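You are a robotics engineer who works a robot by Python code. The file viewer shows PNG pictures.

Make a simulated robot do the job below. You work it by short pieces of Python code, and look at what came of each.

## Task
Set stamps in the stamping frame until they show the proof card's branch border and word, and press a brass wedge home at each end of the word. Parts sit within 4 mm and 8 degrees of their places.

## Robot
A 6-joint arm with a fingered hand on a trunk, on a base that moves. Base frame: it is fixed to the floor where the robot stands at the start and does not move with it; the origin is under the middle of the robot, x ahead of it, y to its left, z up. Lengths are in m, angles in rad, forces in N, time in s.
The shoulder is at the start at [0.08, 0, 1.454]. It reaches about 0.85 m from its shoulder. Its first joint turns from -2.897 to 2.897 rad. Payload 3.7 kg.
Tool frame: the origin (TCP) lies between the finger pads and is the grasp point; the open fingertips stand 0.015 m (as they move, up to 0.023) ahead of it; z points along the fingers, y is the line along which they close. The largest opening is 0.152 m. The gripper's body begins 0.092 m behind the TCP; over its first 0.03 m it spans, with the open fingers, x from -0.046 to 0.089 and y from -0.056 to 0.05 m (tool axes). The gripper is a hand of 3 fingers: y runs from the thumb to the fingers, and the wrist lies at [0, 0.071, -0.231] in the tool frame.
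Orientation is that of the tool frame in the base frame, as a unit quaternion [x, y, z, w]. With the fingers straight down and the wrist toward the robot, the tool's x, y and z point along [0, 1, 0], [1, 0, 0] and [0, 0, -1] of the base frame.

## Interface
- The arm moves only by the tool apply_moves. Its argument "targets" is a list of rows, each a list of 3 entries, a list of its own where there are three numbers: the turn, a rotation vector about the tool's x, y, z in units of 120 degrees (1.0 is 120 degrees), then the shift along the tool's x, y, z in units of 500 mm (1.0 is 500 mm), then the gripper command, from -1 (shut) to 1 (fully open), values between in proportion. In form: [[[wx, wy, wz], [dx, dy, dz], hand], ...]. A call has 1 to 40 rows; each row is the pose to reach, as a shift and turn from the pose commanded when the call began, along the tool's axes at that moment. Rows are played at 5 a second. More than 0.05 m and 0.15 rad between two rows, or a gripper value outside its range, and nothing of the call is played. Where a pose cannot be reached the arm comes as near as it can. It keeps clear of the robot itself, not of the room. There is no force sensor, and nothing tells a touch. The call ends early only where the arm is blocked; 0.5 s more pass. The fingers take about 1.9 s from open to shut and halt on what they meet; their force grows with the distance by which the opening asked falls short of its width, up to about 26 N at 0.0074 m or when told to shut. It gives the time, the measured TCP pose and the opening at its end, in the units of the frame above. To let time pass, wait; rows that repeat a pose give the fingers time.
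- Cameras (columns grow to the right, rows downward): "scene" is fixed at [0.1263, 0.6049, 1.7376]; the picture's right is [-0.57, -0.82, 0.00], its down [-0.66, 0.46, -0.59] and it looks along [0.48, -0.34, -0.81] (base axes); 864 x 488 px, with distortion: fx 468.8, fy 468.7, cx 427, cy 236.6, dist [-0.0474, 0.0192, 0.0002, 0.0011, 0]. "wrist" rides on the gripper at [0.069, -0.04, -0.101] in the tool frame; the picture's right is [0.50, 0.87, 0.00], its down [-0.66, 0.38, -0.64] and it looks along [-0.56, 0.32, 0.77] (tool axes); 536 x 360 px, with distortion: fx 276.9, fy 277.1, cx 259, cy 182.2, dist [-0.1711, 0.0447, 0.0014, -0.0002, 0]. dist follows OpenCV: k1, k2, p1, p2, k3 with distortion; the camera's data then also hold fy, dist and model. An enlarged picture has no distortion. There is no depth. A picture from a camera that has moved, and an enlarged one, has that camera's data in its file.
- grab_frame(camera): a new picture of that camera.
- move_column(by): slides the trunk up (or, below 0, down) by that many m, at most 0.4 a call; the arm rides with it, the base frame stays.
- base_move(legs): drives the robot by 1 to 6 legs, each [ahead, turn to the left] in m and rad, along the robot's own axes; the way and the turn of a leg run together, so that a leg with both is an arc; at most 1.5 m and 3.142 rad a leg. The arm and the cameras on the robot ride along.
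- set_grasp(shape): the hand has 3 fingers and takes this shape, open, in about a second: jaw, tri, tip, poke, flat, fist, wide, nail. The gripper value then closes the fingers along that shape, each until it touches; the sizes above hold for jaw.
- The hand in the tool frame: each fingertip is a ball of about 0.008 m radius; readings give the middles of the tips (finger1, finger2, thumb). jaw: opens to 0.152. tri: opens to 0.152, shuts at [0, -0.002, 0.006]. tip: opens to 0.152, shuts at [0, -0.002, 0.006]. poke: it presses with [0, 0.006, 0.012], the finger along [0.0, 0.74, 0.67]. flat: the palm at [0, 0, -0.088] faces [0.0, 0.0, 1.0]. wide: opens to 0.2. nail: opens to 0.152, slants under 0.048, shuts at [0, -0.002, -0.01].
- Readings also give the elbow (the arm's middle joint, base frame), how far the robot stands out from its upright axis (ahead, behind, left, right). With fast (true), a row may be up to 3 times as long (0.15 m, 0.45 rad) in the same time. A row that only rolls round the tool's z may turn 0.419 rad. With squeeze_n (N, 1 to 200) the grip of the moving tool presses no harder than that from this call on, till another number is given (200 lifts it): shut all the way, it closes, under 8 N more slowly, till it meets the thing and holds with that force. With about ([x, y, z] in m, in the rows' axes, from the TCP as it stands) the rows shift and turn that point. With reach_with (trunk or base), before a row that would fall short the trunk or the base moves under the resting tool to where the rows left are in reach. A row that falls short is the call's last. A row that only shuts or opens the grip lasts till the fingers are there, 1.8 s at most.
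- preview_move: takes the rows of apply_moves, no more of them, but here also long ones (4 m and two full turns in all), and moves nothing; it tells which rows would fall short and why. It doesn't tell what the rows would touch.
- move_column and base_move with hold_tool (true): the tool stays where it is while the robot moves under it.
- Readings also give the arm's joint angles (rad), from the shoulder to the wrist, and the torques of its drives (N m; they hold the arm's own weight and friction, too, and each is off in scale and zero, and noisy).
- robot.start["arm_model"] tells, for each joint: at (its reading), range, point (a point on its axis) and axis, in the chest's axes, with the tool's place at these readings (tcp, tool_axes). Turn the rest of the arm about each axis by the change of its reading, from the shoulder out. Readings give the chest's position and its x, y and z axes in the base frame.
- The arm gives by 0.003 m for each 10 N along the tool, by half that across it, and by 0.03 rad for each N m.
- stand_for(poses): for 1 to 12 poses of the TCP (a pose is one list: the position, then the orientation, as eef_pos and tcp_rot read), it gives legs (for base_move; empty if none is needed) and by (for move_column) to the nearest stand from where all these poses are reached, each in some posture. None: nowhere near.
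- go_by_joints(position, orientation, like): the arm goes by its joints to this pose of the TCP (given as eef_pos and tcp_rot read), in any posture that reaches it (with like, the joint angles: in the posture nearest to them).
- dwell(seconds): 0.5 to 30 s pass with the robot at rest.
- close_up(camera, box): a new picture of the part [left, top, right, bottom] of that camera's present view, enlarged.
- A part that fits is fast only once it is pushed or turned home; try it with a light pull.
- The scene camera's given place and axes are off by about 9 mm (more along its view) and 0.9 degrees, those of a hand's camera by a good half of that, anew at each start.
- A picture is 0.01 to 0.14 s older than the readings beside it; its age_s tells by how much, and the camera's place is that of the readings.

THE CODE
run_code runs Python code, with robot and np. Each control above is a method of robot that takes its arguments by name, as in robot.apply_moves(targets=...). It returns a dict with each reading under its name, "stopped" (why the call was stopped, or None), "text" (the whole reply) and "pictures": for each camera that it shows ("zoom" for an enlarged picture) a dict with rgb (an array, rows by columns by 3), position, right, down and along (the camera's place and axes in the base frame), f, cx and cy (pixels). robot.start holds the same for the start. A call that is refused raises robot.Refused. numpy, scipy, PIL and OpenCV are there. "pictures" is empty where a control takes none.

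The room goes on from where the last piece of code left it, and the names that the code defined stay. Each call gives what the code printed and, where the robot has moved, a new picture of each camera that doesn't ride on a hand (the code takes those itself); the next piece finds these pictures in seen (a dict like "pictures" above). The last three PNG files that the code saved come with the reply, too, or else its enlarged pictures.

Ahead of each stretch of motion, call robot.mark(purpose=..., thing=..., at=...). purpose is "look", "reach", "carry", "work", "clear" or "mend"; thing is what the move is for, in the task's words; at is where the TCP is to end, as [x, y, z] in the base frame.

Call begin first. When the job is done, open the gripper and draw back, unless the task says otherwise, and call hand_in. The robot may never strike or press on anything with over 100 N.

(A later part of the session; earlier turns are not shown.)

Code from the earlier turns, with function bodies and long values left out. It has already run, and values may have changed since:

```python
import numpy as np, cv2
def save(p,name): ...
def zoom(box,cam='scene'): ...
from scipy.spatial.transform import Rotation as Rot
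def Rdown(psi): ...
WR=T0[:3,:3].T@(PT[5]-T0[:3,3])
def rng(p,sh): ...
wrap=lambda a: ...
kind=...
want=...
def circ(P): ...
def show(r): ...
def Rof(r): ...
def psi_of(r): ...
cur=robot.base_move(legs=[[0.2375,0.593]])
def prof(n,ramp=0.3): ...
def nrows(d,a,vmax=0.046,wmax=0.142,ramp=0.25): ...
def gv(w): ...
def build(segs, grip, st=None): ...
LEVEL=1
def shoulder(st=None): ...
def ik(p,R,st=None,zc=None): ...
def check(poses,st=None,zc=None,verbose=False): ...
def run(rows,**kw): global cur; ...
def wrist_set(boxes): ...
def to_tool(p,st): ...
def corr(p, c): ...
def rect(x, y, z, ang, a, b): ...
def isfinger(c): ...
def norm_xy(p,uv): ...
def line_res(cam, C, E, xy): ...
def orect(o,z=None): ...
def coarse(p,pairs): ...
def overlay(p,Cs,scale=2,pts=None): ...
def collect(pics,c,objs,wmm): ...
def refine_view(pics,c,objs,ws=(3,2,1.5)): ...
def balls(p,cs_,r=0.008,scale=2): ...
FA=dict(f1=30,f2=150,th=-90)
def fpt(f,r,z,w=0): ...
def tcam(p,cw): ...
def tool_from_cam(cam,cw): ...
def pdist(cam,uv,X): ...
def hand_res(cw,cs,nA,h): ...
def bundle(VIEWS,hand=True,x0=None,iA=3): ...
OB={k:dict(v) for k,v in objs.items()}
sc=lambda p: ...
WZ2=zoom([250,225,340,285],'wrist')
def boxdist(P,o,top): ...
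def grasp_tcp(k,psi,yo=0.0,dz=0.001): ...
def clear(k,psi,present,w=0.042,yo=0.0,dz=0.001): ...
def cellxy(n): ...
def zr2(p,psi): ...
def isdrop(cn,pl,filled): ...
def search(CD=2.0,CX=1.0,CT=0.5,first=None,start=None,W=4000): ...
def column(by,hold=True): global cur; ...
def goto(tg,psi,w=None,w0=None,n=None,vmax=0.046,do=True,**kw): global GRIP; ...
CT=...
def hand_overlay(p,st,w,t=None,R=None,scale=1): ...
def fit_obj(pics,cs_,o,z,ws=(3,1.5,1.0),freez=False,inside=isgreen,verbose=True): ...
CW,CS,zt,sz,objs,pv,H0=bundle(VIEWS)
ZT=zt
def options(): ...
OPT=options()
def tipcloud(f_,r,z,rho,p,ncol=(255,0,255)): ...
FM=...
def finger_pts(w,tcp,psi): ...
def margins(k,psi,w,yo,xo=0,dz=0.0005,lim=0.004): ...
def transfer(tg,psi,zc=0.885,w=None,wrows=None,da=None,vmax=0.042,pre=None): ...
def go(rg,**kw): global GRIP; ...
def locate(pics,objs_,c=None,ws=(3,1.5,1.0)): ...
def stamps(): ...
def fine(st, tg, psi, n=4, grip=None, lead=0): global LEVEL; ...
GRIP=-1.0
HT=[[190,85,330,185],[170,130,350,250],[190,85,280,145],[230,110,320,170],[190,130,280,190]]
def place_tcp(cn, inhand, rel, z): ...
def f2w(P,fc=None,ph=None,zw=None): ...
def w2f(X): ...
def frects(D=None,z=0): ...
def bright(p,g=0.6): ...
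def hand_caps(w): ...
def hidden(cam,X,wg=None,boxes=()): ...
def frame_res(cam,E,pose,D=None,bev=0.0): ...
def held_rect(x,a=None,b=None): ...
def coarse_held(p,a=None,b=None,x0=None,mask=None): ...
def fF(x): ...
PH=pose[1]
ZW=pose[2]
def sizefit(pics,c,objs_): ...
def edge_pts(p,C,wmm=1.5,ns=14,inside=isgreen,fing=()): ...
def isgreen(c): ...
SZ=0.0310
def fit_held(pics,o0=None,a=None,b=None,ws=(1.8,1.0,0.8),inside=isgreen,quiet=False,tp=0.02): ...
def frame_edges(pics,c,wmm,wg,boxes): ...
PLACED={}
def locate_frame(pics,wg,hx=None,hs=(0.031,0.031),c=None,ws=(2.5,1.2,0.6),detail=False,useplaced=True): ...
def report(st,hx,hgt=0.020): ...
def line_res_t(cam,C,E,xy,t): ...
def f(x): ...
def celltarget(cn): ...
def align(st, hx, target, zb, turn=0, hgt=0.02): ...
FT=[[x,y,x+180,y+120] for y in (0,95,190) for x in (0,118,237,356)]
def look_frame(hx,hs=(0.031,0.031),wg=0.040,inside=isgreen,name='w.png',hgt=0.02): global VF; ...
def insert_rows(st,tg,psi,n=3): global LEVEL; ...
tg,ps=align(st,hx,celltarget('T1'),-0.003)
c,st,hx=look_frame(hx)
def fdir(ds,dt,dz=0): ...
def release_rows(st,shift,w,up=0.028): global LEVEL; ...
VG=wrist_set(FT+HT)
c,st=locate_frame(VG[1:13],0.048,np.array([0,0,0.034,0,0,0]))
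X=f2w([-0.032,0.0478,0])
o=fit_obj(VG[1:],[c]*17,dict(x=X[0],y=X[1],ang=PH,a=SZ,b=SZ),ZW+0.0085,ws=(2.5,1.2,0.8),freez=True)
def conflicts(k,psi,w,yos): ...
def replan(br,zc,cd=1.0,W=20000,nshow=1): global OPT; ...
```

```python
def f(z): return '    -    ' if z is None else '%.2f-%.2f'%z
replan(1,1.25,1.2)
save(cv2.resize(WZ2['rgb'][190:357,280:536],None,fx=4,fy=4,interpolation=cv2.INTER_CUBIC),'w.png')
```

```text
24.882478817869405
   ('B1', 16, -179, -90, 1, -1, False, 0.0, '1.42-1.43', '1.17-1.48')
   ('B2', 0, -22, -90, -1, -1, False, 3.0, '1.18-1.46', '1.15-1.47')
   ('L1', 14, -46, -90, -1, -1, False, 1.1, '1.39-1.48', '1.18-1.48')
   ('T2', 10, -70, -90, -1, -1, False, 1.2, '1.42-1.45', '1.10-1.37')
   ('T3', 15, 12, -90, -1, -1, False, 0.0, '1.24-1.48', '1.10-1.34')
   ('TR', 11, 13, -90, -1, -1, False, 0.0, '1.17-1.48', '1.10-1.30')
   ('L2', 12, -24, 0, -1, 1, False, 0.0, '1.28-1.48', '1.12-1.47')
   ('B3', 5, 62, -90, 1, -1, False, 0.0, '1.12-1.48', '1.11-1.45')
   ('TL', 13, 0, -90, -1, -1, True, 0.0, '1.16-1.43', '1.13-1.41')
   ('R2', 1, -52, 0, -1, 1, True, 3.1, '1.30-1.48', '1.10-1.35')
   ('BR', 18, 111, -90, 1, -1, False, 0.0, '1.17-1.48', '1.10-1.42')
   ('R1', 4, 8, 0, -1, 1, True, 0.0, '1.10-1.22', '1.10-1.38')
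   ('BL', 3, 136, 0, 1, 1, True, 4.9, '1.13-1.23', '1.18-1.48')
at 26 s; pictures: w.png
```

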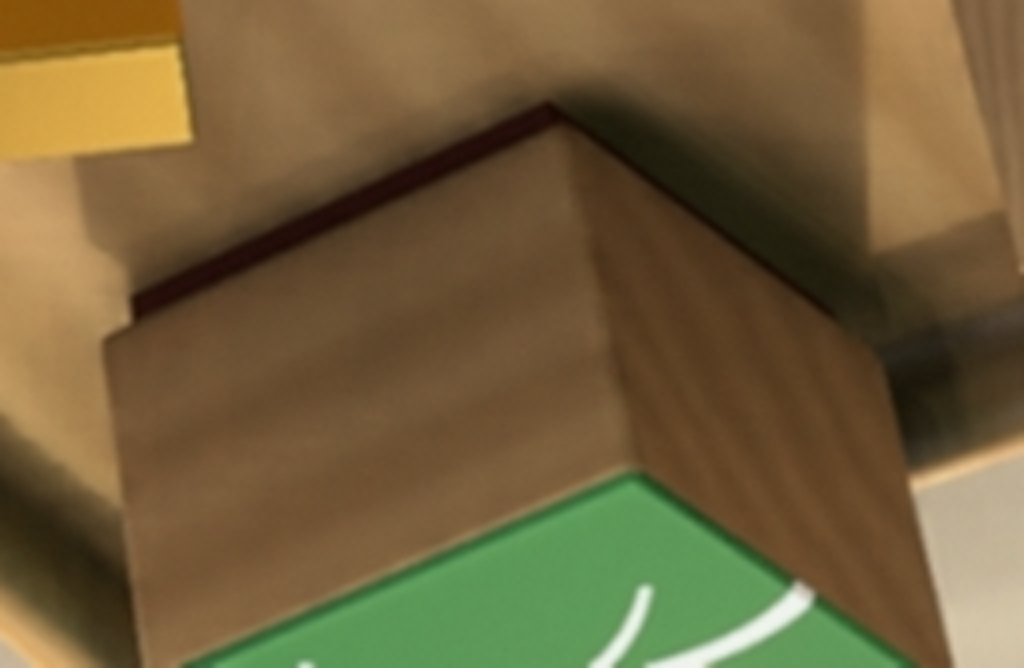

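```python
import itertools
def box_d(P,o):
    a=np.radians(o['ang']);d=P[...,:2]-[o['x'],o['y']];l=np.stack([d@[np.cos(a),np.sin(a)],d@[-np.sin(a),np.cos(a)]],-1)
    e=np.maximum(abs(l)-[o['a']/2,o['b']/2],0);return np.sqrt((e**2).sum(-1)+np.maximum(P[...,2]-ZT,0)**2)
def grasp_table(k,psi,dz=0.003):
    size=OB[k]['a']+OB[k]['b'];typ='big' if size>0.055 else 'letter' if size>0.038 else 'wedge'
    y0,w0=dict(big=(-0.004,0.048),letter=(-0.0003,0.033),wedge=(0.004,0.025))[typ]
    Gd=np.array(list(itertools.product(np.arange(-0.002,0.0021,0.001),y0+np.arange(-0.003,0.0041,0.001),w0+np.array([-0.003,-0.002,-0.001,0,0.001]),[-4,-2,0,2,4])))
    ang=np.radians(psi+Gd[:,3]);ey=-np.stack([np.cos(ang),np.sin(ang)],1);ex=np.stack([np.sin(ang),-np.cos(ang)],1)
    T=np.array([OB[k]['x'],OB[k]['y']])-ex*Gd[:,:1]-ey*Gd[:,1:2];pts=[];rhos=[]
    for f_,(r0,z0,rho,dr,dz_) in FM.items():
        a=np.radians(FA[f_]);u=ex*np.cos(a)+ey*np.sin(a)
        for t in np.linspace(0,0.8,7):
            pts.append(np.c_[T+u*(Gd[:,2:3]/2+r0+dr*t),np.full(len(T),ZT+dz-z0-dz_*t)]);rhos.append(rho)
    pts=np.stack(pts,1);rhos=np.array(rhos)
    D={j:(box_d(pts,OB[j])-rhos).min(1) for j in OB};D={j:v for j,v in D.items() if j==k or v.min()<0.004}
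    pref=-0.05*(abs(Gd[:,0])+0.6*abs(Gd[:,1]-y0)+0.0006*abs(Gd[:,3]))
    return Gd,D,pref,T
def best_grasp(k,psi,pres=None,tab=None,cap=0.0025):
    Gd,D,pref,T=tab or grasp_table(k,psi);m=np.full(len(Gd),cap)
    for j,v in D.items():
        if pres is None or j in pres or j==k: m=np.minimum(m,v)
    i=np.argmax(m+pref);return m[i],Gd[i],T[i],{j:round(float(v[i]*1e3),1) for j,v in D.items() if (pres is None or j in pres) and v[i]<0.004}
def conflicts(k,psi,w,yos): return grasp_table(k,psi)
def search(CD=2.0,CX=1.0,CT=0.5,start=None,W=4000):
    beam=[start];memo={}
    for step in range(14-len(beam[0][2])):
        nx={}
        for cost,seq,filled,pres,br,zz,_ in beam:
            for cn,v in OPT.items():
                if cn in filled: continue
                for k,pk,pl,z,bk,zp,bp,cf in v:
                    if k not in pres: continue
                    mk=(k,int(pk),frozenset(j for j in cf[1] if j in pres))
                    if mk not in memo: memo[mk]=best_grasp(k,pk,pres,cf)[0]*1e3
                    pen=max(0,1.5-memo[mk])
                    if pen>2.5: continue
                    dr=isdrop(cn,pl,filled);c2=cost+0.5*pen+0.6*pen**2+CX*((bk!=br)+(bp!=bk))+CD*dr
                    if z[1]-z[0]<0.045: c2+=0.7
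                    z2=zz
                    for rg in (z,zp):
                        lo,hi=max(z2[0],rg[0]),min(z2[1],rg[1])
                        if lo<=hi: z2=(lo,hi)
                        else: z2=rg;c2+=CT
                    key=(filled|{cn},pres-{k},bp,z2)
                    if key not in nx or nx[key][0]>c2: nx[key]=(c2,seq+((cn,k,int(pk),pl,bk,bp,dr,round(float(memo[mk]),1),f(z),f(zp)),),key[0],key[1],bp,z2,True)
        beam=sorted(nx.values(),key=lambda t:t[0])[:W]
    return beam
replan(1,1.25,1.2);replan(1,1.25,0.5)
for k,ps in [(3,136),(3,-43),(0,-22),(1,-52),(1,127),(2,24),(4,98),(4,8)]: print(k,ps,best_grasp(k,OB[k]['ang']+90*round((ps-OB[k]['ang'])/90)))
```

```text
15.55749058987628
   ('B1', 16, -179, -90, 1, -1, False, 2.2, '1.42-1.43', '1.17-1.48')
   ('B2', 0, -22, -90, -1, -1, False, 1.5, '1.18-1.46', '1.15-1.47')
   ('L1', 14, -46, -90, -1, -1, False, 2.1, '1.39-1.48', '1.18-1.48')
   ('T2', 10, -70, -90, -1, -1, False, 1.1, '1.42-1.45', '1.10-1.37')
   ('T3', 15, 12, -90, -1, -1, False, 2.5, '1.24-1.48', '1.10-1.34')
   ('TR', 11, 13, -90, -1, -1, False, 2.5, '1.17-1.48', '1.10-1.30')
   ('L2', 12, -24, 0, -1, 1, False, 2.5, '1.28-1.48', '1.12-1.47')
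   ('B3', 5, 62, -90, 1, -1, False, 2.5, '1.12-1.48', '1.11-1.45')
   ('R2', 1, -52, 0, -1, 1, True, 1.5, '1.30-1.48', '1.10-1.35')
   ('BR', 18, 111, -90, 1, -1, False, 2.5, '1.17-1.48', '1.10-1.42')
   ('TL', 13, 0, -90, -1, -1, True, 2.5, '1.16-1.43', '1.13-1.41')
   ('R1', 4, 8, 0, -1, 1, True, 2.5, '1.10-1.22', '1.10-1.38')
   ('BL', 3, 136, 0, 1, 1, True, 0.2, '1.13-1.23', '1.18-1.48')
12.466099350665138
   ('B1', 16, -179, -90, 1, -1, False, 2.2, '1.42-1.43', '1.17-1.48')
   ('B2', 0, -22, -90, -1, -1, False, 1.5, '1.18-1.46', '1.15-1.47')
   ('L1', 14, -46, -90, -1, -1, False, 2.1, '1.39-1.48', '1.18-1.48')
   ('T2', 12, -24, -90, -1, -1, False, 1.6, '1.28-1.48', '1.10-1.37')
   ('TL', 13, 0, -90, -1, -1, True, 2.4, '1.16-1.43', '1.13-1.41')
   ('R2', 1, -52, 0, -1, 1, False, 1.5, '1.30-1.48', '1.10-1.35')
   ('B3', 5, 152, 0, 1, 1, True, 2.3, '1.35-1.38', '1.12-1.44')
   ('BR', 11, 103, -90, 1, -1, False, 2.5, '1.20-1.48', '1.10-1.42')
   ('T3', 15, 12, -90, -1, -1, False, 2.5, '1.24-1.48', '1.10-1.34')
   ('TR', 18, 21, -90, -1, -1, True, 2.5, '1.17-1.48', '1.10-1.30')
   ('R1', 10, 19, -90, -1, -1, True, 2.5, '1.18-1.48', '1.10-1.39')
   ('BL', 3, 136, 0, 1, 1, True, 0.2, '1.13-1.23', '1.18-1.48')
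   ('L2', 4, 98, -90, 1, -1, True, 2.5, '1.10-1.22', '1.16-1.45')
3 136 (np.float64(0.00021479038839501002), array([ 0.   ,  0.   ,  0.048, -4.   ]), array([0.6622, 0.547 ]), {2: 0.2, 3: 0.6})
3 -43 (np.float64(0.00021495979044677642), array([0.001, 0.   , 0.045, 4.   ]), array([0.6628, 0.5478]), {3: 0.2, 8: 0.2})
0 -22 (np.float64(0.0013339141187602918), array([0.001, 0.   , 0.048, 4.   ]), array([0.6789, 0.3931]), {0: 1.6, 6: 1.3})
1 -52 (np.float64(0.001565643367348435), array([0.001, 0.   , 0.048, 4.   ]), array([0.6716, 0.3208]), {1: 1.6, 7: 1.6})
1 127 (np.float64(0.0025), array([ 0.   , -0.004,  0.049,  0.   ]), array([0.6733, 0.317 ]), {1: 2.9})
2 24 (np.float64(0.0011408352149902285), array([ 0.    , -0.0033,  0.034 ,  0.    ]), array([0.6719, 0.5   ]), {2: 1.1, 3: 4.0})
4 98 (np.float64(0.0025), array([ 0.   , -0.004,  0.049,  0.   ]), array([0.6611, 0.6098]), {4: 2.9})
4 8 (np.float64(0.0025), array([ 0.   , -0.004,  0.049,  0.   ]), array([0.6565, 0.6131]), {4: 2.9})
at 26 s; pictures: none, as the robot has not moved
```

```python
from scipy.ndimage import maximum_filter1d,gaussian_filter1d
def tiltR(p,psi,tau,sh):
    R=Rdown(np.radians(psi));d=np.array(p)+R@WR-sh;hd=np.arctan2(d[1],d[0]);ax=np.array([np.sin(hd),-np.cos(hd),0])
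    return Rot.from_rotvec(ax*tau).as_matrix()@R
def need_tilt(p,psi,st,zc,q6=-1.95,Dm=0.598):
    for tau in np.radians(np.arange(0,75,1.0)):
        q,D=ik(p,tiltR(p,psi,tau,shoulder(st)),st,zc)
        if q is not None and D<=Dm and q[4]>=q6: return tau
    return np.nan
def to_rows(st,poses,G):
    p0=np.array(st['eef_pos']);R0=Rof(st);rows=[];prev=np.zeros(3)
    for (p,a,R),g in zip(poses,G):
        v=Rot.from_matrix(R0.T@R).as_rotvec();n=np.linalg.norm(v)
        if n>1e-6: v=min([v,v/n*(n-2*np.pi)],key=lambda u:np.linalg.norm(u-prev))
        prev=v;rows.append([list(map(float,v/np.radians(120))),list(map(float,R0.T@(p-p0)/0.5)),float(g)])
    return rows
def turn_for(tg,psi,st=None):
    # the turn that keeps the last joint off its gap
    st=st or cur;sh=shoulder(st);p0=np.array(st['eef_pos']);ps0=psi_of(st)
    rad=lambda p:np.degrees(np.arctan2(p[1]-sh[1],p[0]-sh[0]))
    return (psi-rad(tg))%360-(ps0-rad(p0))%360+wrap(rad(tg)-rad(p0))
def plan(tg,psi,zc=0.885,w=None,st=None,trunk=None,vmax=0.044,wmax=0.146,bulge=0.0,verbose=False):
    st=st or cur;p0=np.array(st['eef_pos']);R0=Rof(st);ps0=psi_of(st);tg=np.array(tg,float);d=tg-p0;da=turn_for(tg,psi,st);sh=shoulder(st)
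    up=max(zc-p0[2],0);dn=tg[2]-p0[2]-up;s=(2 if p0[2]<0.845 else 1) if p0[2]<0.862 else 0
    n=int(max(np.linalg.norm(d[:2])/vmax,abs(np.radians(da))/wmax,2))
    T0_=Rot.from_matrix(Rdown(np.radians(ps0)).T@R0).as_rotvec()
    while True:
        N=s+n+2;ramp=min(0.45,4/n);W=lambda s0,m,rp:np.r_[np.zeros(s0),prof(m,rp),np.ones(N-s0-m)]
        u=W(s,n,ramp);z=p0[2]+up*W(0,min(3,N),0.25)+dn*W(N-4,4,0.3) if N>=7 else p0[2]+up*W(0,2,0.25)+dn*W(N-2,2,0.3)
        Pp=np.c_[p0[:2]+u[:,None]*d[:2],z];A=ps0+u*da
        if bulge:
            e=Pp[:,:2]-sh[:2];Pp[:,:2]+=e/np.linalg.norm(e,axis=1)[:,None]*(bulge*4*u*(1-u))[:,None]
        need=np.array([need_tilt(p,a,st,trunk) for p,a in zip(Pp,A)]);tau=np.zeros(N)
        if need.max()>0:
            ii=np.arange(N);tau=np.max([need[j]*np.exp(-0.5*((ii-j)/5.)**2) for j in range(N)],0);tau=np.maximum(gaussian_filter1d(tau,1.2)*1.05,need)
            tau*=np.minimum(1,np.minimum((ii+1)/4,(N-1-ii)/4));tau=np.where(ii<N-1,np.maximum(tau,need),0)
        Pp[:,2]+=0.03*np.sin(tau)
        poses=[(p,a,tiltR(p,a,t,sh)@Rot.from_rotvec(T0_*max(0,1-(i+1)/3)).as_matrix()) for i,(p,a,t) in enumerate(zip(Pp,A,tau))]
        Rs=[R0]+[q[2] for q in poses];dr=max(Rot.from_matrix(a.T@b).magnitude() for a,b in zip(Rs[:-1],Rs[1:]));dp=np.linalg.norm(np.diff(np.r_[[p0],Pp],axis=0),axis=1).max()
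        if (dr<=wmax and dp<=vmax) or n>60: break
        n+=1
    g1=GRIP if w is None else gv(w);G=GRIP+(g1-GRIP)*W(min(s+1,N-2),min(3,N-min(s+1,N-2)),0.2)
    print('turn %.0f max lean %.0f deg (end need %.0f) step %.3f %.3f'%(da,np.degrees(tau.max()),np.degrees(need[-1]),dp,dr),end=' ');check(poses,st,trunk,verbose)
    return to_rows(st,poses,G),g1
def pick_target(k,psi_guess,dz=0.003):
    ps=OB[k]['ang']+90*round((psi_guess-OB[k]['ang'])/90);m,gd,T,mm=best_grasp(k,ps);print('grasp',k,'offsets',gd,'margins',mm)
    return np.array([T[0],T[1],ZT+dz]),ps+gd[3],gd[2]
g,ps,wo=pick_target(16,-179)
for tz in (1.41,1.425,1.44):
    print(tz,ik(g,Rdown(np.radians(ps)),zc=tz),ik(g+[0,0,0.022],Rdown(np.radians(ps)),zc=tz));rg=plan(g+[0,0,0.022],ps,w=wo,trunk=tz)
```

```text
grasp 16 offsets [ 0.001 -0.005  0.048  4.   ] margins {13: 2.3, 14: 2.3, 16: 2.5}
1.41 (array([-0.3233,  0.615 ,  0.7575,  0.5152, -1.8494,  0.8508]), np.float64(0.5868870940572399)) (array([-0.3233,  0.584 ,  0.9023,  0.5346, -1.9478,  0.911 ]), np.float64(0.5742458617800549))
turn 164 max lean 17 deg (end need 0) step 0.029 0.145 rows 26 maxD 0.574 qmin [-0.32  0.18  0.9   0.5  -1.97  0.91] qmax [ 0.9   0.58  1.68  0.71 -1.04  2.31] maxdq 0.26
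1.425 (array([-0.3233,  0.6518,  0.625 ,  0.5039, -1.7659,  0.8028]), np.float64(0.5958181699734957)) (array([-0.3233,  0.603 ,  0.8081,  0.521 , -1.883 ,  0.8708]), np.float64(0.582804547229285))
turn 164 max lean 12 deg (end need 0) step 0.029 0.144 rows 26 maxD 0.583 qmin [-0.32  0.21  0.81  0.52 -1.97  0.87] qmax [ 0.9   0.6   1.57  0.71 -0.98  2.28] maxdq 0.17
1.44 (array([-0.3233,  0.7278,  0.4041,  0.4948, -1.6386,  0.7329]), np.float64(0.6049893570718242)) (array([-0.3233,  0.6323,  0.692 ,  0.509 , -1.8074,  0.8264]), np.float64(0.5916197856484734))
turn 164 max lean 2 deg (end need 0) step 0.029 0.143 rows 26 maxD 0.592 qmin [-0.32  0.26  0.69  0.51 -1.95  0.83] qmax [ 0.9   0.63  1.43  0.7  -0.92  2.23] maxdq 0.10
at 26 s; pictures: none, as the robot has not moved
```

```python
def trunk_to(z):
    if abs(z-cur['chest position'][2])>0.006: column(z-cur['chest position'][2])
def safe_go(rg,**kw):
    t=robot.preview_move(targets=rg[0])['text']
    if 'every row' not in t: print(t);raise RuntimeError('not in reach')
    return go(rg,**kw)
def hover_look(k,name='w.png'):
    global VH,cH,stH
    VH=wrist_set(CT);cH,stH,M=locate(VH[1:],stamps())
    if k<20:
        o=fit_obj(VH[1:],[cH]*8,OB[k],ZT,ws=(1.8,1));print('  moved by mm',round((o['x']-OB[k]['x'])*1e3,2),round((o['y']-OB[k]['y'])*1e3,2),'deg %.1f'%(o['ang']-OB[k]['ang']))
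        OB[k].update(x=o['x'],y=o['y'],ang=o['ang'])
    save(overlay(corr(VH[0],cH),[orect(OB[j]) for j in OB]),name)
robot.mark(purpose='reach',thing='twig stamp',at=list(map(float,g)))
trunk_to(1.422)
safe_go(plan(g+[0,0,0.022],ps,zc=0.882,w=wo))
hover_look(16)
```

```text
t 29.2 stopped None pos [0.8076, -0.0137, 0.8666] psi 20.68 w 0.0487 chest [0.2243, 0.0667, 1.4218] base [0.2234, 0.0668, 0.588]
  tips [[0.0276, 0.0166, 0.0055], [-0.0281, 0.0164, 0.0061], [0.001, -0.0319, 0.007]] q [0.908, 0.579, 0.0, 0.902, 0.52, -0.965, 2.272]
turn 164 max lean 12 deg (end need 0) step 0.029 0.144 rows 26 maxD 0.581 qmin [-0.32  0.22  0.83  0.51 -1.96  0.88] qmax [ 0.9   0.6   1.57  0.71 -0.99  2.28] maxdq 0.19
t 34.9 stopped None pos [0.5127, 0.4794, 0.859] psi -175.38 w 0.0487 chest [0.2242, 0.0671, 1.4218] base [0.2233, 0.0668, 0.588]
  tips [[0.0276, 0.0166, 0.0055], [-0.0281, 0.0164, 0.0061], [0.001, -0.0319, 0.007]] q [-0.321, 0.588, 0.0, 0.859, 0.529, -1.916, 0.887]
seen tool [0.513  0.4792 0.859 ] psi -175.33 z axis [-0.0035  0.0026 -1.    ] | minus reading [ 0.324  -0.1898 -0.0316] | stamps {11: 103, 13: 65, 16: 108, 18: 78, 19: 28, 5: 93, 10: 68, 14: 90, 8: 17, 12: 68, 15: 31, 0: 45, 6: 93, 1: 50} med 0.15
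fit 0.5087 0.4800 z 0.8319 ang 0.42 edges [20 32 32 24] med mm 0.033
  moved by mm -0.02 0.04 deg -0.1
at 35 s; pictures: scene, w.png
```

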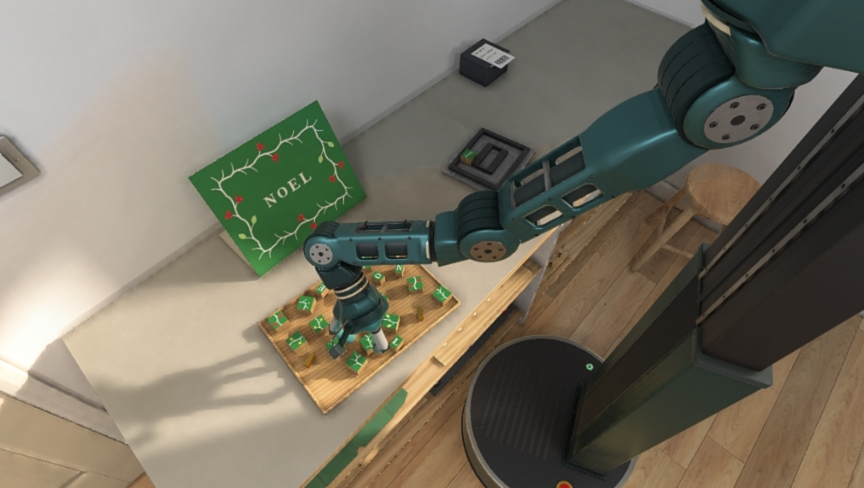

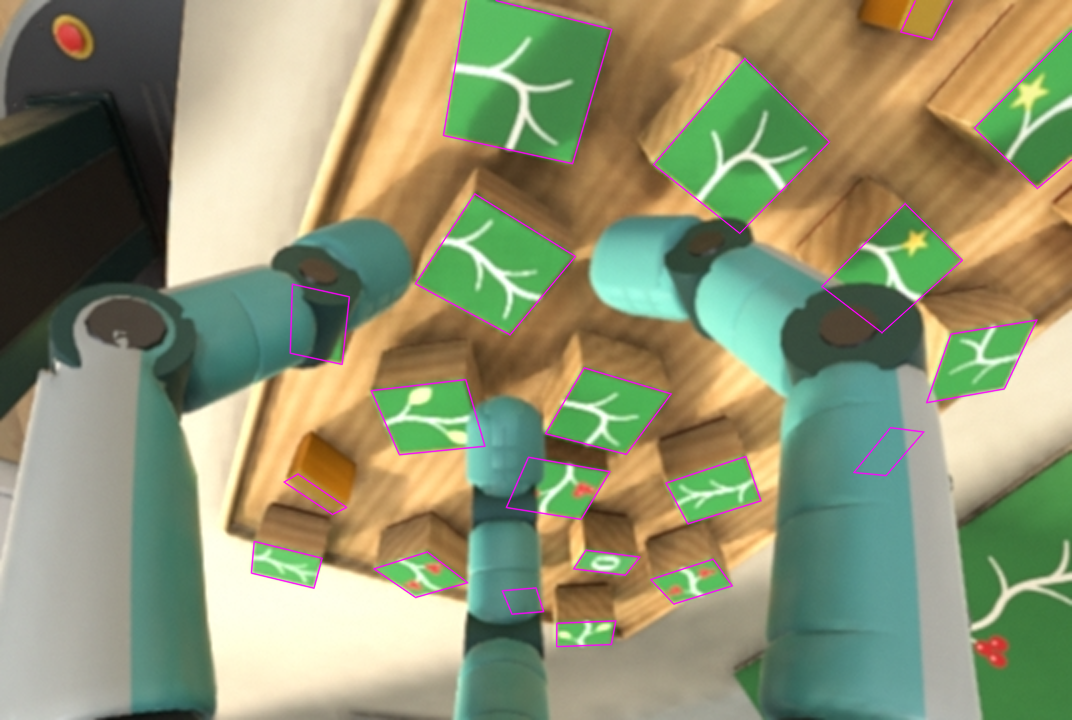

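```python
def grab(k,psi_guess,dz=0.003,lift=0.028,hs=(0.031,0.031),force=8,inside=isgreen,x0=None,mask=None):
    global GRIP,LEVEL,HX,REL,HELD,VI
    g,ps,wo=pick_target(k,psi_guess,dz);st=stH;d=g-np.array(st['eef_pos']);da=wrap(ps-psi_of(st));LEVEL=0
    segs=[(0,2,[d[0],d[1],0],da),(0,4,[0,0,d[2]],0)]
    r1,_=build(segs,GRIP,st);r2,_=build(segs+[(4,3,[0,0,lift],0)],-1.0,st);LEVEL=1
    rows=r1+[[r1[-1][0],r1[-1][1],-1.0]]*2+r2[4:];print('down mm',np.round(d*1e3,2),'deg %.2f'%da)
    run(rows,squeeze_n=force);GRIP=-1.0;HELD=(k,OB.pop(k))
    VI=wrist_set(HT);HX=fit_held(VI[1:],coarse_held(VI[2],*hs,x0=x0 if x0 is not None else [0.0005,-0.001,dz-0.004,0,0,np.radians(wrap(ps-HELD[1]['ang']+45)%90-45)],mask=mask),*hs,inside=inside)
    REL=90*round((kind[k][1]-ps)/90)-np.degrees(HX[5]) if k in kind else -np.degrees(HX[5])
    print('design heading minus hand heading %.1f'%wrap(REL))
    save(overlay(tcam(bright(zoom([150,70,370,230],'wrist'),0.8),CW),[held_rect(HX,*hs)]),'w.png')
grab(16,-179,dz=0.003,lift=0.025)
```

```text
grasp 16 offsets [ 0.001 -0.005  0.048  4.   ] margins {13: 2.3, 14: 2.3, 16: 2.5}
down mm [  0.75   0.19 -24.05] deg -0.25
t 37.8 stopped None pos [0.5118, 0.4791, 0.8599] psi -175.38 w 0.0355 chest [0.2242, 0.067, 1.4218] base [0.2234, 0.0668, 0.588]
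  tips [[0.023, 0.0127, 0.0053], [-0.0207, 0.0126, 0.0059], [-0.0006, -0.0231, 0.0051]] q [-0.321, 0.583, 0.0, 0.871, 0.531, -1.922, 0.89]
held mm [ 1.88 -1.66  2.06] tilt/yaw deg [ 1.66 -0.92  1.54] edges [36 78 47 46] med mm 0.009
design heading minus hand heading 178.5
at 38 s; pictures: scene, w.png
```

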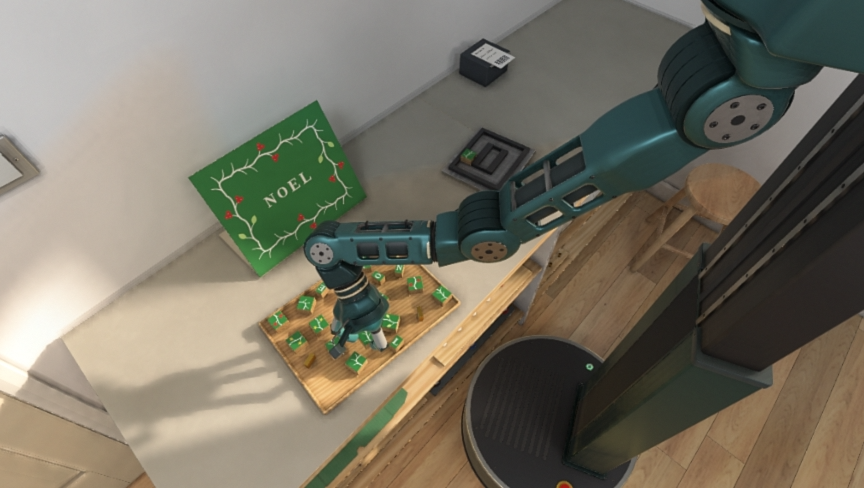

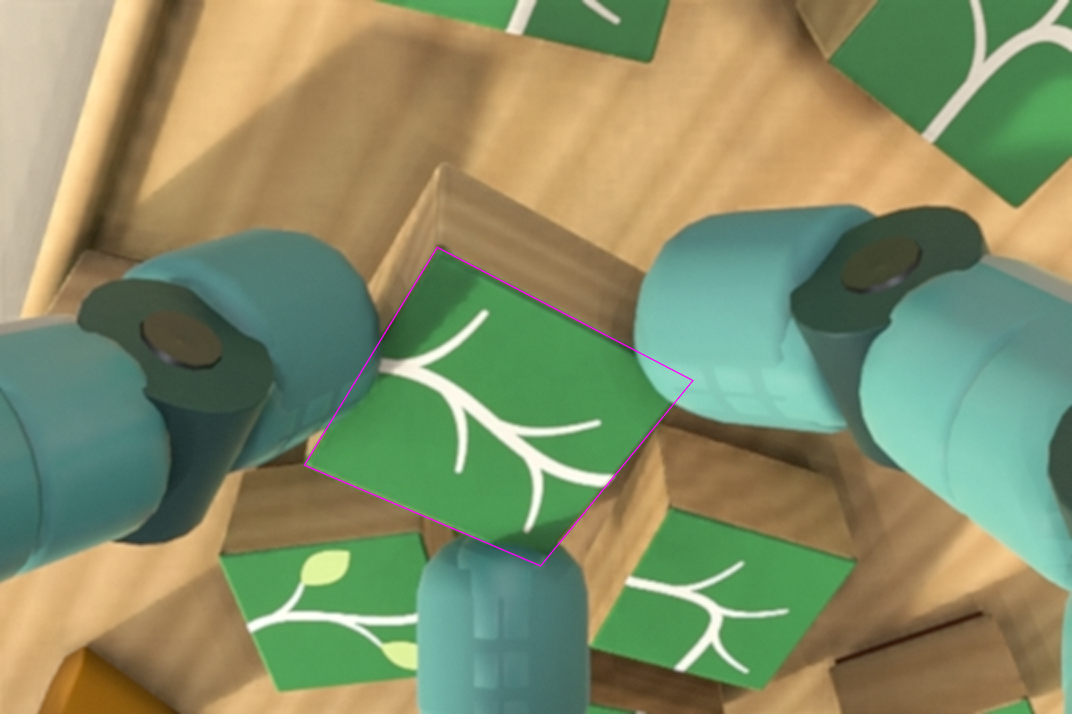

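```python
def hover_pose(cn,zb,target=None,ang=None):
    psi=wrap(PH+(want[cn][1] if ang is None else ang)-REL);t=celltarget(cn) if target is None else target
    return f2w([t[0],t[1],zb+0.020])-Rdown(np.radians(psi))@HX[:3]+ARMOFF,psi
ARMOFF=np.array([-0.0008,-0.0005,0.0018])
def carry(cn,thing,zb=0.008,target=None,hs=(0.031,0.031),ang=None,inside=isgreen,wg=0.040,**kw):
    global c,st,HX
    tg,ps=hover_pose(cn,zb,target,ang);robot.mark(purpose='carry',thing=thing,at=[float(tg[0]),float(tg[1]),float(tg[2]-0.010)])
    safe_go(plan(tg,ps,zc=0.89,**kw));c,st,HX=look_frame(HX,hs,wg=wg,inside=inside)
tg,ps=hover_pose('B1',0.008);rg=plan(tg,ps,zc=0.89,verbose=True);print(robot.preview_move(targets=rg[0])['text'])
```

```text
turn 109 max lean 37 deg (end need 0) step 0.018 0.144 rows 41 maxD 0.553 qmin [-0.32 -0.08  1.09 -0.7  -1.97 -2.16] qmax [ 0.81  0.49  2.    0.54 -1.2   0.91] maxdq 0.27
[[-0.3227  0.4891  1.0923  0.5376 -1.9551  0.9123]
 [-0.3219  0.371   1.3612  0.5371 -1.9669  0.915 ]
 [-0.3144  0.3037  1.5037  0.522  -1.9702  0.8847]
 [-0.2969  0.1963  1.6576  0.4785 -1.9168  0.7845]
 [-0.2728  0.1559  1.7145  0.4361 -1.9318  0.7019]
 [-0.2474  0.1171  1.7669  0.3886 -1.9445  0.6148]
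 [-0.2216  0.0801  1.8143  0.3381 -1.9521  0.5265]
 [-0.1955  0.0461  1.856   0.2853 -1.9564  0.438 ]
 [-0.1691  0.0164  1.8911  0.2308 -1.96    0.3504]
 [-0.1422 -0.0089  1.9203  0.175  -1.9636  0.2635]
 [-0.1148 -0.0296  1.9439  0.1181 -1.9677  0.1769]
 [-0.087  -0.0461  1.9624  0.0603 -1.9722  0.0902]
 [-0.0586 -0.0596  1.9772  0.0016 -1.9748  0.0028]
 [-0.0297 -0.0711  1.989  -0.0575 -1.9739 -0.0854]
 [-0.0001 -0.0796  1.9972 -0.1168 -1.9711 -0.1742]
 [ 0.0301 -0.0838  2.0008 -0.1759 -1.9687 -0.2644]
 [ 0.0611 -0.084   2.0002 -0.2346 -1.9657 -0.3562]
 [ 0.0928 -0.0811  1.9959 -0.2924 -1.9605 -0.4495]
 [ 0.1253 -0.0747  1.9876 -0.3489 -1.9536 -0.5445]
 [ 0.1586 -0.0639  1.9745 -0.4038 -1.9458 -0.6419]
 [ 0.1927 -0.0498  1.9572 -0.4561 -1.9355 -0.741 ]
 [ 0.2276 -0.0336  1.9366 -0.505  -1.9207 -0.8406]
 [ 0.2634 -0.015   1.9125 -0.5499 -1.9021 -0.9406]
 [ 0.3     0.0069  1.8838 -0.5901 -1.8808 -1.0413]
 [ 0.3373  0.0316  1.8509 -0.6251 -1.8564 -1.142 ]
 [ 0.3754  0.0577  1.8152 -0.6539 -1.8278 -1.2412]
 [ 0.4142  0.0846  1.7774 -0.6761 -1.7948 -1.3382]
 [ 0.4536  0.1124  1.7376 -0.6915 -1.7583 -1.433 ]
 [ 0.4934  0.1407  1.6966 -0.7002 -1.7183 -1.5252]
 [ 0.5337  0.1685  1.6557 -0.7022 -1.6748 -1.6142]
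 [ 0.5742  0.1953  1.6158 -0.6978 -1.6281 -1.7001]
 [ 0.6148  0.2214  1.5768 -0.6876 -1.5787 -1.7833]
 [ 0.6555  0.2465  1.5391 -0.672  -1.5271 -1.8641]
 [ 0.6959  0.2707  1.5028 -0.6514 -1.4735 -1.943 ]
 [ 0.736   0.2942  1.4673 -0.6265 -1.4184 -2.0205]
 [ 0.7734  0.3166  1.4332 -0.5992 -1.3658 -2.0932]
 [ 0.7997  0.334   1.4065 -0.5777 -1.3291 -2.1455]
 [ 0.8112  0.3445  1.3709 -0.57   -1.2988 -2.1593]
 [ 0.8129  0.3486  1.3171 -0.576  -1.2579 -2.1369]
 [ 0.8129  0.3526  1.2635 -0.5851 -1.2178 -2.109 ]
 [ 0.8129  0.3548  1.2408 -0.5893 -1.2014 -2.0973]]
Traceback (most recent call last):
  File "code61", line 10, in <module>
    tg,ps=hover_pose('B1',0.008);rg=plan(tg,ps,zc=0.89,verbose=True);print(robot.preview_move(targets=rg[0])['text'])
                                                                           ~~~~~~~~~~~~~~~~~~^^^^^^^^^^^^^^^
Refused: the rows must be a list of 1 to 40 entries
at 38 s; pictures: none, as the robot has not moved
```

```python
sm=lambda x:(lambda y:y*y*(3-2*y))(np.clip(x,0,1))
def plan(tg,psi,zc=0.885,w=None,st=None,trunk=None,vmax=0.042,wmax=0.147,bulge=None,verbose=False,q6=-1.95):
    st=st or cur;p0=np.array(st['eef_pos']);R0=Rof(st);ps0=psi_of(st);tg=np.array(tg,float);d=tg-p0;da=turn_for(tg,psi,st);sh=shoulder(st)
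    up=max(zc-p0[2],0);dn=tg[2]-p0[2]-up;s0=(2 if p0[2]<0.845 else 0.8) if p0[2]<0.865 else 0
    n=max(np.linalg.norm(d[:2])/vmax,abs(np.radians(da))/wmax,2)*1.15+1;N=s0+n+1.5;T=np.linspace(0,N,161)
    T0_=Rot.from_matrix(Rdown(np.radians(ps0)).T@R0).as_rotvec()
    u=np.interp((T-s0)/n,np.linspace(0,1,201),np.r_[0,prof(200,min(0.5,3.5/n))]);z=p0[2]+up*sm(T/min(3.5,N/2))+dn*sm(1-(N-T)/min(4.5,N/2));A=ps0+u*da
    best=None
    for bl in ([0,0.05,0.1] if bulge is None else [bulge]):
        Pp=np.c_[p0[:2]+u[:,None]*d[:2],z];e=Pp[:,:2]-sh[:2];Pp[:,:2]+=e/np.linalg.norm(e,axis=1)[:,None]*(bl*np.sin(np.pi*u)**0.9*min(1,np.linalg.norm(d)/0.4))[:,None]
        need=np.interp(T,T[::4],[need_tilt(p,a,st,trunk,q6) for p,a in zip(Pp[::4],A[::4])])
        cost=np.degrees(need.max())+bl*80
        if best is None or cost<best[0]: best=(cost,Pp,need,bl)
        if need.max()==0: break
    _,Pp,need,bl=best;tau=np.zeros(len(T))
    if need.max()>0:
        tau=np.max([need[j]*np.exp(-0.5*((T-T[j])/4.)**2) for j in range(len(T))],0)*sm(T/3.5)*sm((N-T)/3.5);tau=gaussian_filter1d(np.maximum(tau,need),3,mode='constant')*1.06*sm(T/1.)*sm((N-T)/1.)
    Pp[:,2]+=0.025*np.sin(tau)
    mk=lambda p,a,t,tt:tiltR(p,a,t,sh)@Rot.from_rotvec(T0_*max(0,1-tt/3)).as_matrix()
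    Rs=Rot.from_matrix([mk(*v) for v in zip(Pp,A,tau,T)]);dP=np.diff(Pp,axis=0)
    m=np.max([(Rs[:-1].inv()*Rs[1:]).magnitude()/wmax,np.linalg.norm(dP,axis=1)/vmax,abs(dP[:,2])/0.016,np.diff(T)*0.75],0);S=np.r_[0,np.cumsum(m)]
    for M in range(int(S[-1]),70):
        Ti=np.interp(prof(M,min(0.4,1.8/M))*S[-1],S,T);I=lambda v:np.interp(Ti,T,v)
        poses=[(p,a,mk(p,a,t,tt)) for p,a,t,tt in zip(np.stack([I(Pp[:,i]) for i in range(3)],1),I(A),I(tau),Ti)]
        Rr=Rot.from_matrix([R0]+[q[2] for q in poses]);dr=(Rr[:-1].inv()*Rr[1:]).magnitude().max();dp=np.linalg.norm(np.diff([p0]+[q[0] for q in poses],axis=0),axis=1).max()
        if dr<=0.149 and dp<=vmax*1.05: break
    g1=GRIP if w is None else gv(w);G=GRIP+(g1-GRIP)*sm((Ti-min(2.5,N/3))/min(3,N/3))
    print('turn %.0f bulge %.2f max lean %.0f (end need %.0f) step %.3f %.3f'%(da,bl,np.degrees(tau.max()),np.degrees(need[-1]),dp,dr),end=' ');check(poses,st,trunk,verbose)
    global POSES;POSES=poses
    return to_rows(st,poses,G),g1
rg=plan(tg,ps,zc=0.89);print(np.array([np.r_[p,a,np.degrees(np.arccos(-R[2,2]))] for p,a,R in POSES]));print(robot.preview_move(targets=rg[0])['text'])
```

```text
turn 109 bulge 0.00 max lean 37 (end need 0) step 0.038 0.143 rows 23 maxD 0.576 qmin [-0.32 -0.1   0.88 -0.7  -1.96 -2.11] qmax [ 0.81  0.58  2.    0.54 -1.2   0.91] maxdq 0.27
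[[   0.5118    0.4791    0.8607 -175.3798    0.4034]
 [   0.5119    0.4789    0.871  -175.3379    7.005 ]
 [   0.5132    0.4756    0.8832 -174.6513   15.1546]
 [   0.5167    0.4669    0.8938 -172.8598   23.1129]
 [   0.5235    0.4497    0.9019 -169.315    30.3069]
 [   0.5357    0.4191    0.9041 -163.0172   34.4243]
 [   0.5494    0.3846    0.9048 -155.9096   36.285 ]
 [   0.5633    0.3498    0.9051 -148.7369   37.0491]
 [   0.5771    0.3151    0.9051 -141.5848   37.095 ]
 [   0.5909    0.2807    0.905  -134.4902   36.803 ]
 [   0.6044    0.2469    0.9045 -127.511    35.4689]
 [   0.6177    0.2133    0.9038 -120.6035   33.6003]
 [   0.6309    0.1804    0.9029 -113.8053   31.1102]
 [   0.6438    0.1478    0.9018 -107.0977   28.052 ]
 [   0.6569    0.115     0.9005 -100.3264   24.8673]
 [   0.67      0.0821    0.8991  -93.5495   21.3783]
 [   0.6833    0.0488    0.8976  -86.6843   17.7562]
 [   0.697     0.0144    0.8962  -79.5943   14.3167]
 [   0.7109   -0.0204    0.8926  -72.4202   10.7945]
 [   0.7204   -0.0443    0.8789  -67.5029    5.8039]
 [   0.7217   -0.0475    0.8635  -66.8427    1.5627]
 [   0.7217   -0.0475    0.8551  -66.8427    0.0204]
 [   0.7217   -0.0475    0.8548  -66.8427    0.    ]]
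every row is in reach
fingertips at the last pose, as now bent (base frame): [[0.695, -0.045, 0.851], [0.736, -0.029, 0.85], [0.73, -0.069, 0.851]]
at 38 s; pictures: scene
```

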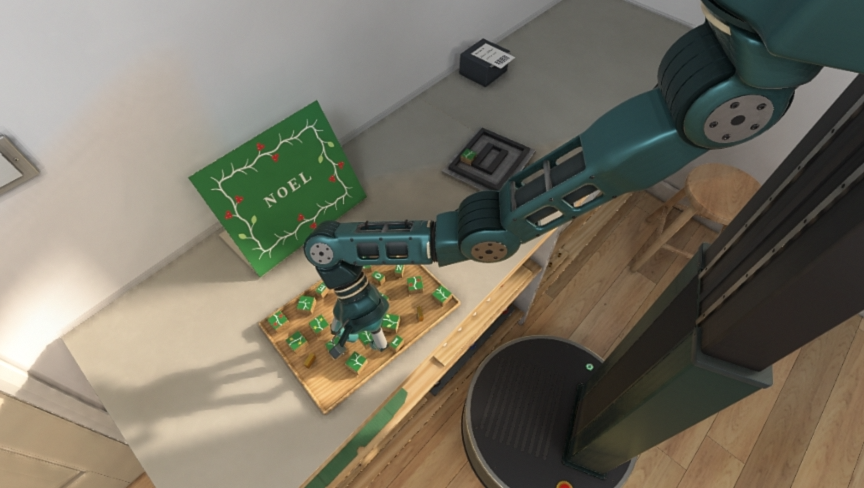

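```python
import inspect
def plan(tg,psi,zc=0.885,w=None,st=None,trunk=None,vmax=0.042,wmax=0.147,bulge=None,verbose=False,q6=-1.95):
    st=st or cur;p0=np.array(st['eef_pos']);R0=Rof(st);ps0=psi_of(st);tg=np.array(tg,float);d=tg-p0;da=turn_for(tg,psi,st);sh=shoulder(st)
    up=max(zc-p0[2],0);dn=tg[2]-p0[2]-up;s0=(2 if p0[2]<0.85 else 0.8) if p0[2]<0.868 else 0
    n=max(np.linalg.norm(d[:2])/vmax,abs(np.radians(da))/wmax,2)*1.15+1;N=s0+n+1.7;T=np.linspace(0,N,161)
    T0_=Rot.from_matrix(Rdown(np.radians(ps0)).T@R0).as_rotvec()
    u=np.interp((T-s0)/n,np.linspace(0,1,201),np.r_[0,prof(200,min(0.5,3.5/n))]);z=p0[2]+up*sm(T/min(3.5,N/2))+dn*sm(1-(N-T)/min(4.5,N/2));A=ps0+u*da
    best=None
    for bl in ([0,0.05,0.1] if bulge is None else [bulge]):
        Pp=np.c_[p0[:2]+u[:,None]*d[:2],z];e=Pp[:,:2]-sh[:2];Pp[:,:2]+=e/np.linalg.norm(e,axis=1)[:,None]*(bl*np.abs(np.sin(np.pi*u))**0.9*min(1,np.linalg.norm(d)/0.4))[:,None]
        need=np.interp(T,T[::4],[need_tilt(p,a,st,trunk,q6) for p,a in zip(Pp[::4],A[::4])])
        cost=np.degrees(need.max())+bl*80
        if best is None or cost<best[0]: best=(cost,Pp,need,bl)
        if need.max()==0: break
    _,Pp,need,bl=best;tau=np.zeros(len(T))
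    if need.max()>0:
        tau=np.max([need[j]*np.exp(-0.5*((T-T[j])/4.)**2) for j in range(len(T))],0)*sm(T/3.5)*sm((N-T-0.7)/3.5);tau=gaussian_filter1d(np.maximum(tau,need),3,mode='constant')*1.06*sm(T/1.)*sm((N-T)/1.)
    Pp[:,2]+=0.025*np.sin(tau)
    mk=lambda p,a,t,tt:tiltR(p,a,t,sh)@Rot.from_rotvec(T0_*max(0,1-tt/3)).as_matrix()
    Rs=Rot.from_matrix([mk(*v) for v in zip(Pp,A,tau,T)]);dP=np.diff(Pp,axis=0)
    vz=np.where(dP[:,2]<0,np.minimum(0.016,0.007+0.3*abs(Pp[1:,2]-tg[2])),0.016)
    m=np.max([(Rs[:-1].inv()*Rs[1:]).magnitude()/wmax,np.linalg.norm(dP,axis=1)/vmax,abs(dP[:,2])/vz,np.diff(T)*0.6],0);S=np.r_[0,np.cumsum(m)]
    for M in range(int(S[-1]),70):
        Ti=np.interp(prof(M,min(0.3,1.0/M))*S[-1],S,T);I=lambda v:np.interp(Ti,T,v)
        poses=[(p,a,mk(p,a,t,tt)) for p,a,t,tt in zip(np.stack([I(Pp[:,i]) for i in range(3)],1),I(A),I(tau),Ti)]
        Rr=Rot.from_matrix([R0]+[q[2] for q in poses]);dr=(Rr[:-1].inv()*Rr[1:]).magnitude().max();dp=np.linalg.norm(np.diff([p0]+[q[0] for q in poses],axis=0),axis=1).max()
        if dr<=0.149 and dp<=vmax*1.05: break
    g1=GRIP if w is None else gv(w);G=GRIP+(g1-GRIP)*sm((Ti-min(2.5,N/3))/min(3,N/3))
    print('turn %.0f bulge %.2f max lean %.0f (end need %.0f) step %.3f %.3f'%(da,bl,np.degrees(tau.max()),np.degrees(need[-1]),dp,dr),end=' ');check(poses,st,trunk,verbose)
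    global POSES;POSES=poses
    return to_rows(st,poses,G),g1
carry('B1','twig stamp',zb=0.009)
```

```text
turn 109 bulge 0.00 max lean 37 (end need 0) step 0.039 0.148 rows 22 maxD 0.564 qmin [-0.32 -0.1   1.   -0.7  -1.96 -2.12] qmax [ 0.81  0.53  2.    0.53 -1.2   0.9 ] maxdq 0.29
t 42.7 stopped None pos [0.7218, -0.0489, 0.8575] psi -66.93 w 0.0348 chest [0.2245, 0.0666, 1.4218] base [0.2233, 0.0668, 0.588]
  tips [[0.022, 0.0129, 0.0055], [-0.0208, 0.0124, 0.0049], [-0.0006, -0.0231, 0.0051]] q [0.812, 0.358, 0.0, 1.248, -0.592, -1.213, -2.103]
held mm [ 1.81 -1.11  2.27] tilt/yaw deg [ 1.97 -1.63  1.41] edges [40 76 43 46] med mm 0.013
edges oT:13(-0.4) oR:33(0.6) oL:26(1.0) iTf:12(0.5) iRf:27(-0.8) iB:53(0.0) iLf:27(-1.0) jT:6(0.0) jR:13(0.1) jBf:29(-0.1) jL:4(1.0) sTf:12(0.0) sB:2(-0.3) sLf:6(-1.8)
seen tool [ 0.7239 -0.0477  0.8554] psi -66.76 z axis [-0.007  -0.0038 -1.    ] | minus reading [ 2.12  1.2  -2.11] sd [1.   1.27 0.86 0.23 0.21 0.12]
held top in frame mm [-31.36 -46.67  30.22] bottom [-30.66 -46.25  10.23] turn -89.80
at 43 s; pictures: scene, w.png
```

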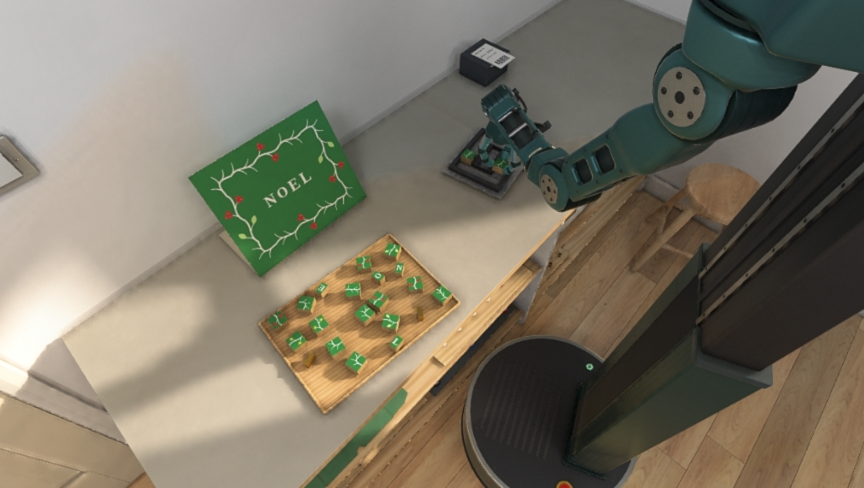

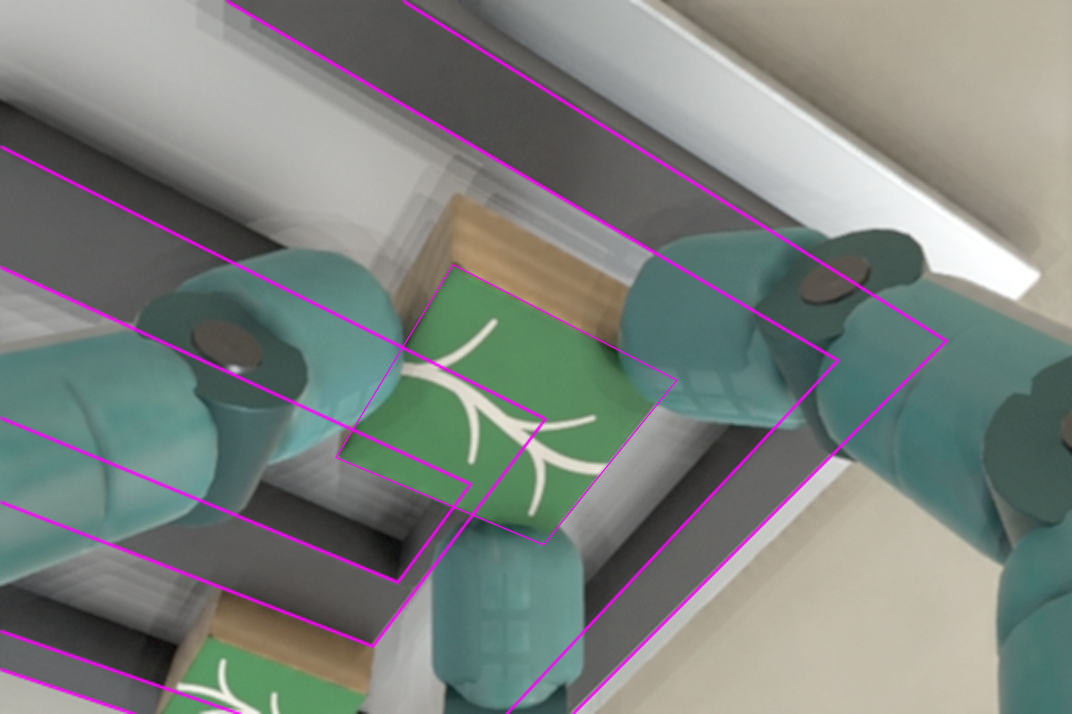

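```python
def step(target,zb,hs=(0.031,0.031),n=None,insert=False,inside=isgreen,wg=0.040,turn=0,gain=1.0):
    global c,st,HX
    tg,ps=align(st,HX,target,zb,turn);t=np.array(st['eef_pos']);tg[:2]=t[:2]+gain*(tg[:2]-t[:2]);dz=abs(tg[2]-t[2]);n=n or (3 if dz>0.005 else 2)
    run(insert_rows(st,tg,ps,n) if insert else fine(st,tg,ps,n));c,st,HX=look_frame(HX,hs,wg=wg,inside=inside)
TGT=np.array([-0.0316,-0.0478])
step(TGT,0.0012)
```

```text
held top in frame mm [-31.36 -46.67  30.22] bottom [-30.66 -46.25  10.23] turn -89.80
fine move mm [-1.65  0.2  -9.03] deg -0.20
t 43.8 stopped None pos [0.7209, -0.047, 0.8463] psi -67.27 w 0.0348 chest [0.2244, 0.0667, 1.4218] base [0.2234, 0.0668, 0.588]
  tips [[0.022, 0.0129, 0.0055], [-0.0208, 0.0124, 0.0049], [-0.0006, -0.0231, 0.0051]] q [0.812, 0.356, 0.0, 1.213, -0.602, -1.187, -2.073]
held mm [ 1.81 -1.14  2.24] tilt/yaw deg [ 1.77 -1.69  1.33] edges [42 76 42 44] med mm 0.010
edges oT:11(-0.4) oR:36(0.5) oL:25(0.8) iTf:10(0.5) iRf:27(-0.7) iB:25(0.1) iLf:23(-1.3) jT:7(-0.0) jR:9(0.3) jBf:18(-1.1) jL:4(1.0) sTf:15(-0.2) sB:5(-0.5) sLf:2(-1.5)
seen tool [ 0.7214 -0.0474  0.8452] psi -67.27 z axis [-0.0064 -0.0044 -1.    ] | minus reading [ 0.49 -0.35 -1.12] sd [0.94 1.3  1.04 0.24 0.19 0.12]
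held top in frame mm [-32.61 -48.89  20.05] bottom [-31.96 -48.45   0.06] turn -90.23
at 44 s; pictures: scene, w.png
```

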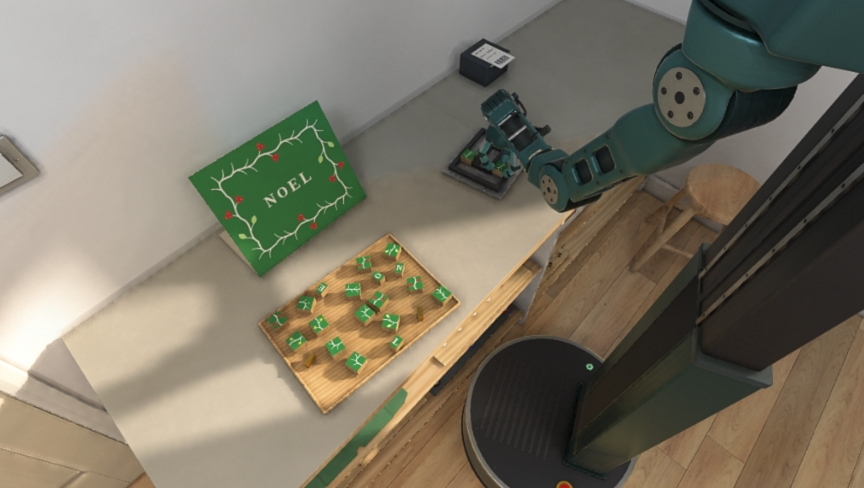

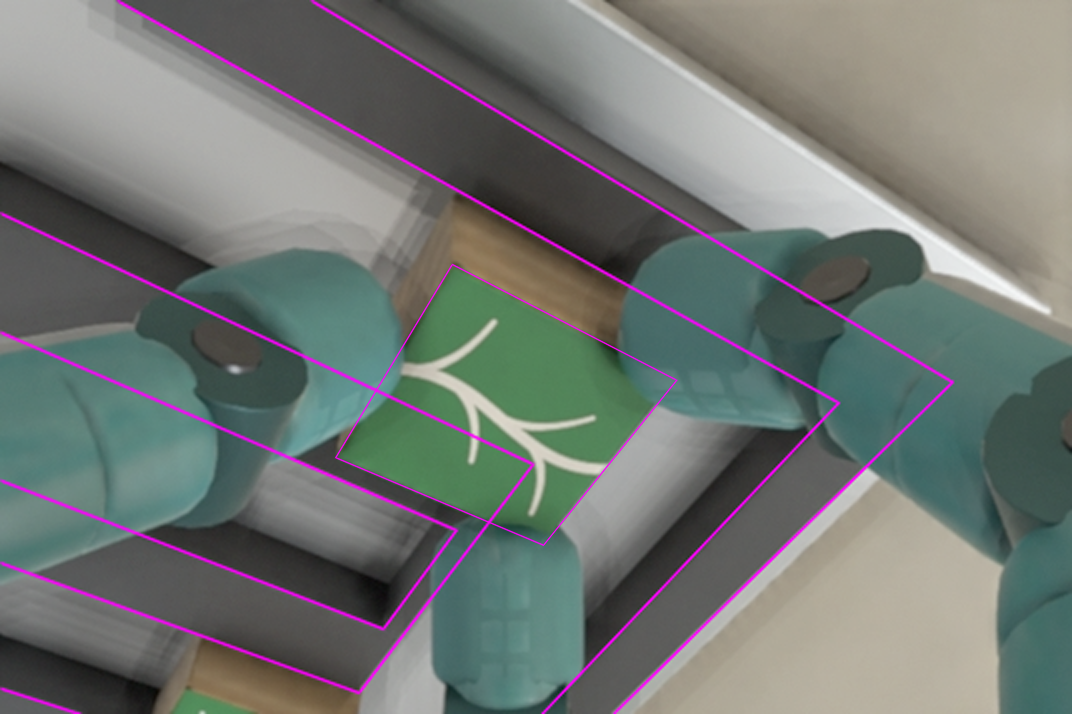

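```python
step(TGT,-0.0062,n=2,gain=0.7)
```

```text
held top in frame mm [-32.61 -48.89  20.05] bottom [-31.96 -48.45   0.06] turn -90.23
fine move mm [ 0.6  -0.12 -6.26] deg 0.23
t 44.7 stopped None pos [0.7214, -0.049, 0.8417] psi -66.93 w 0.0348 chest [0.2243, 0.0667, 1.4218] base [0.2234, 0.0668, 0.588]
  tips [[0.022, 0.0129, 0.0055], [-0.0209, 0.0119, 0.0058], [-0.0006, -0.0231, 0.0051]] q [0.813, 0.361, 0.0, 1.185, -0.602, -1.162, -2.068]
held mm [ 1.79 -1.12  2.21] tilt/yaw deg [ 1.93 -0.56  1.31] edges [42 75 42 46] med mm 0.011
edges oT:9(-0.5) oR:35(0.5) oL:25(0.9) iTf:10(0.5) iRf:28(-0.7) iB:23(0.0) iLf:23(-1.1) jT:7(0.1) jR:7(0.4) jBf:15(-0.9) jL:4(1.3) sTf:17(-0.1) sB:5(-0.4) sLf:2(-0.6)
seen tool [ 0.7224 -0.0479  0.8399] psi -66.85 z axis [-0.0072 -0.0038 -1.    ] | minus reading [ 0.95  1.07 -1.8 ] sd [0.98 1.09 1.04 0.2  0.19 0.11]
held top in frame mm [-31.72 -48.19  14.79] bottom [-31.03 -48.14  -5.2 ] turn -89.76
at 45 s; pictures: scene, w.png
```

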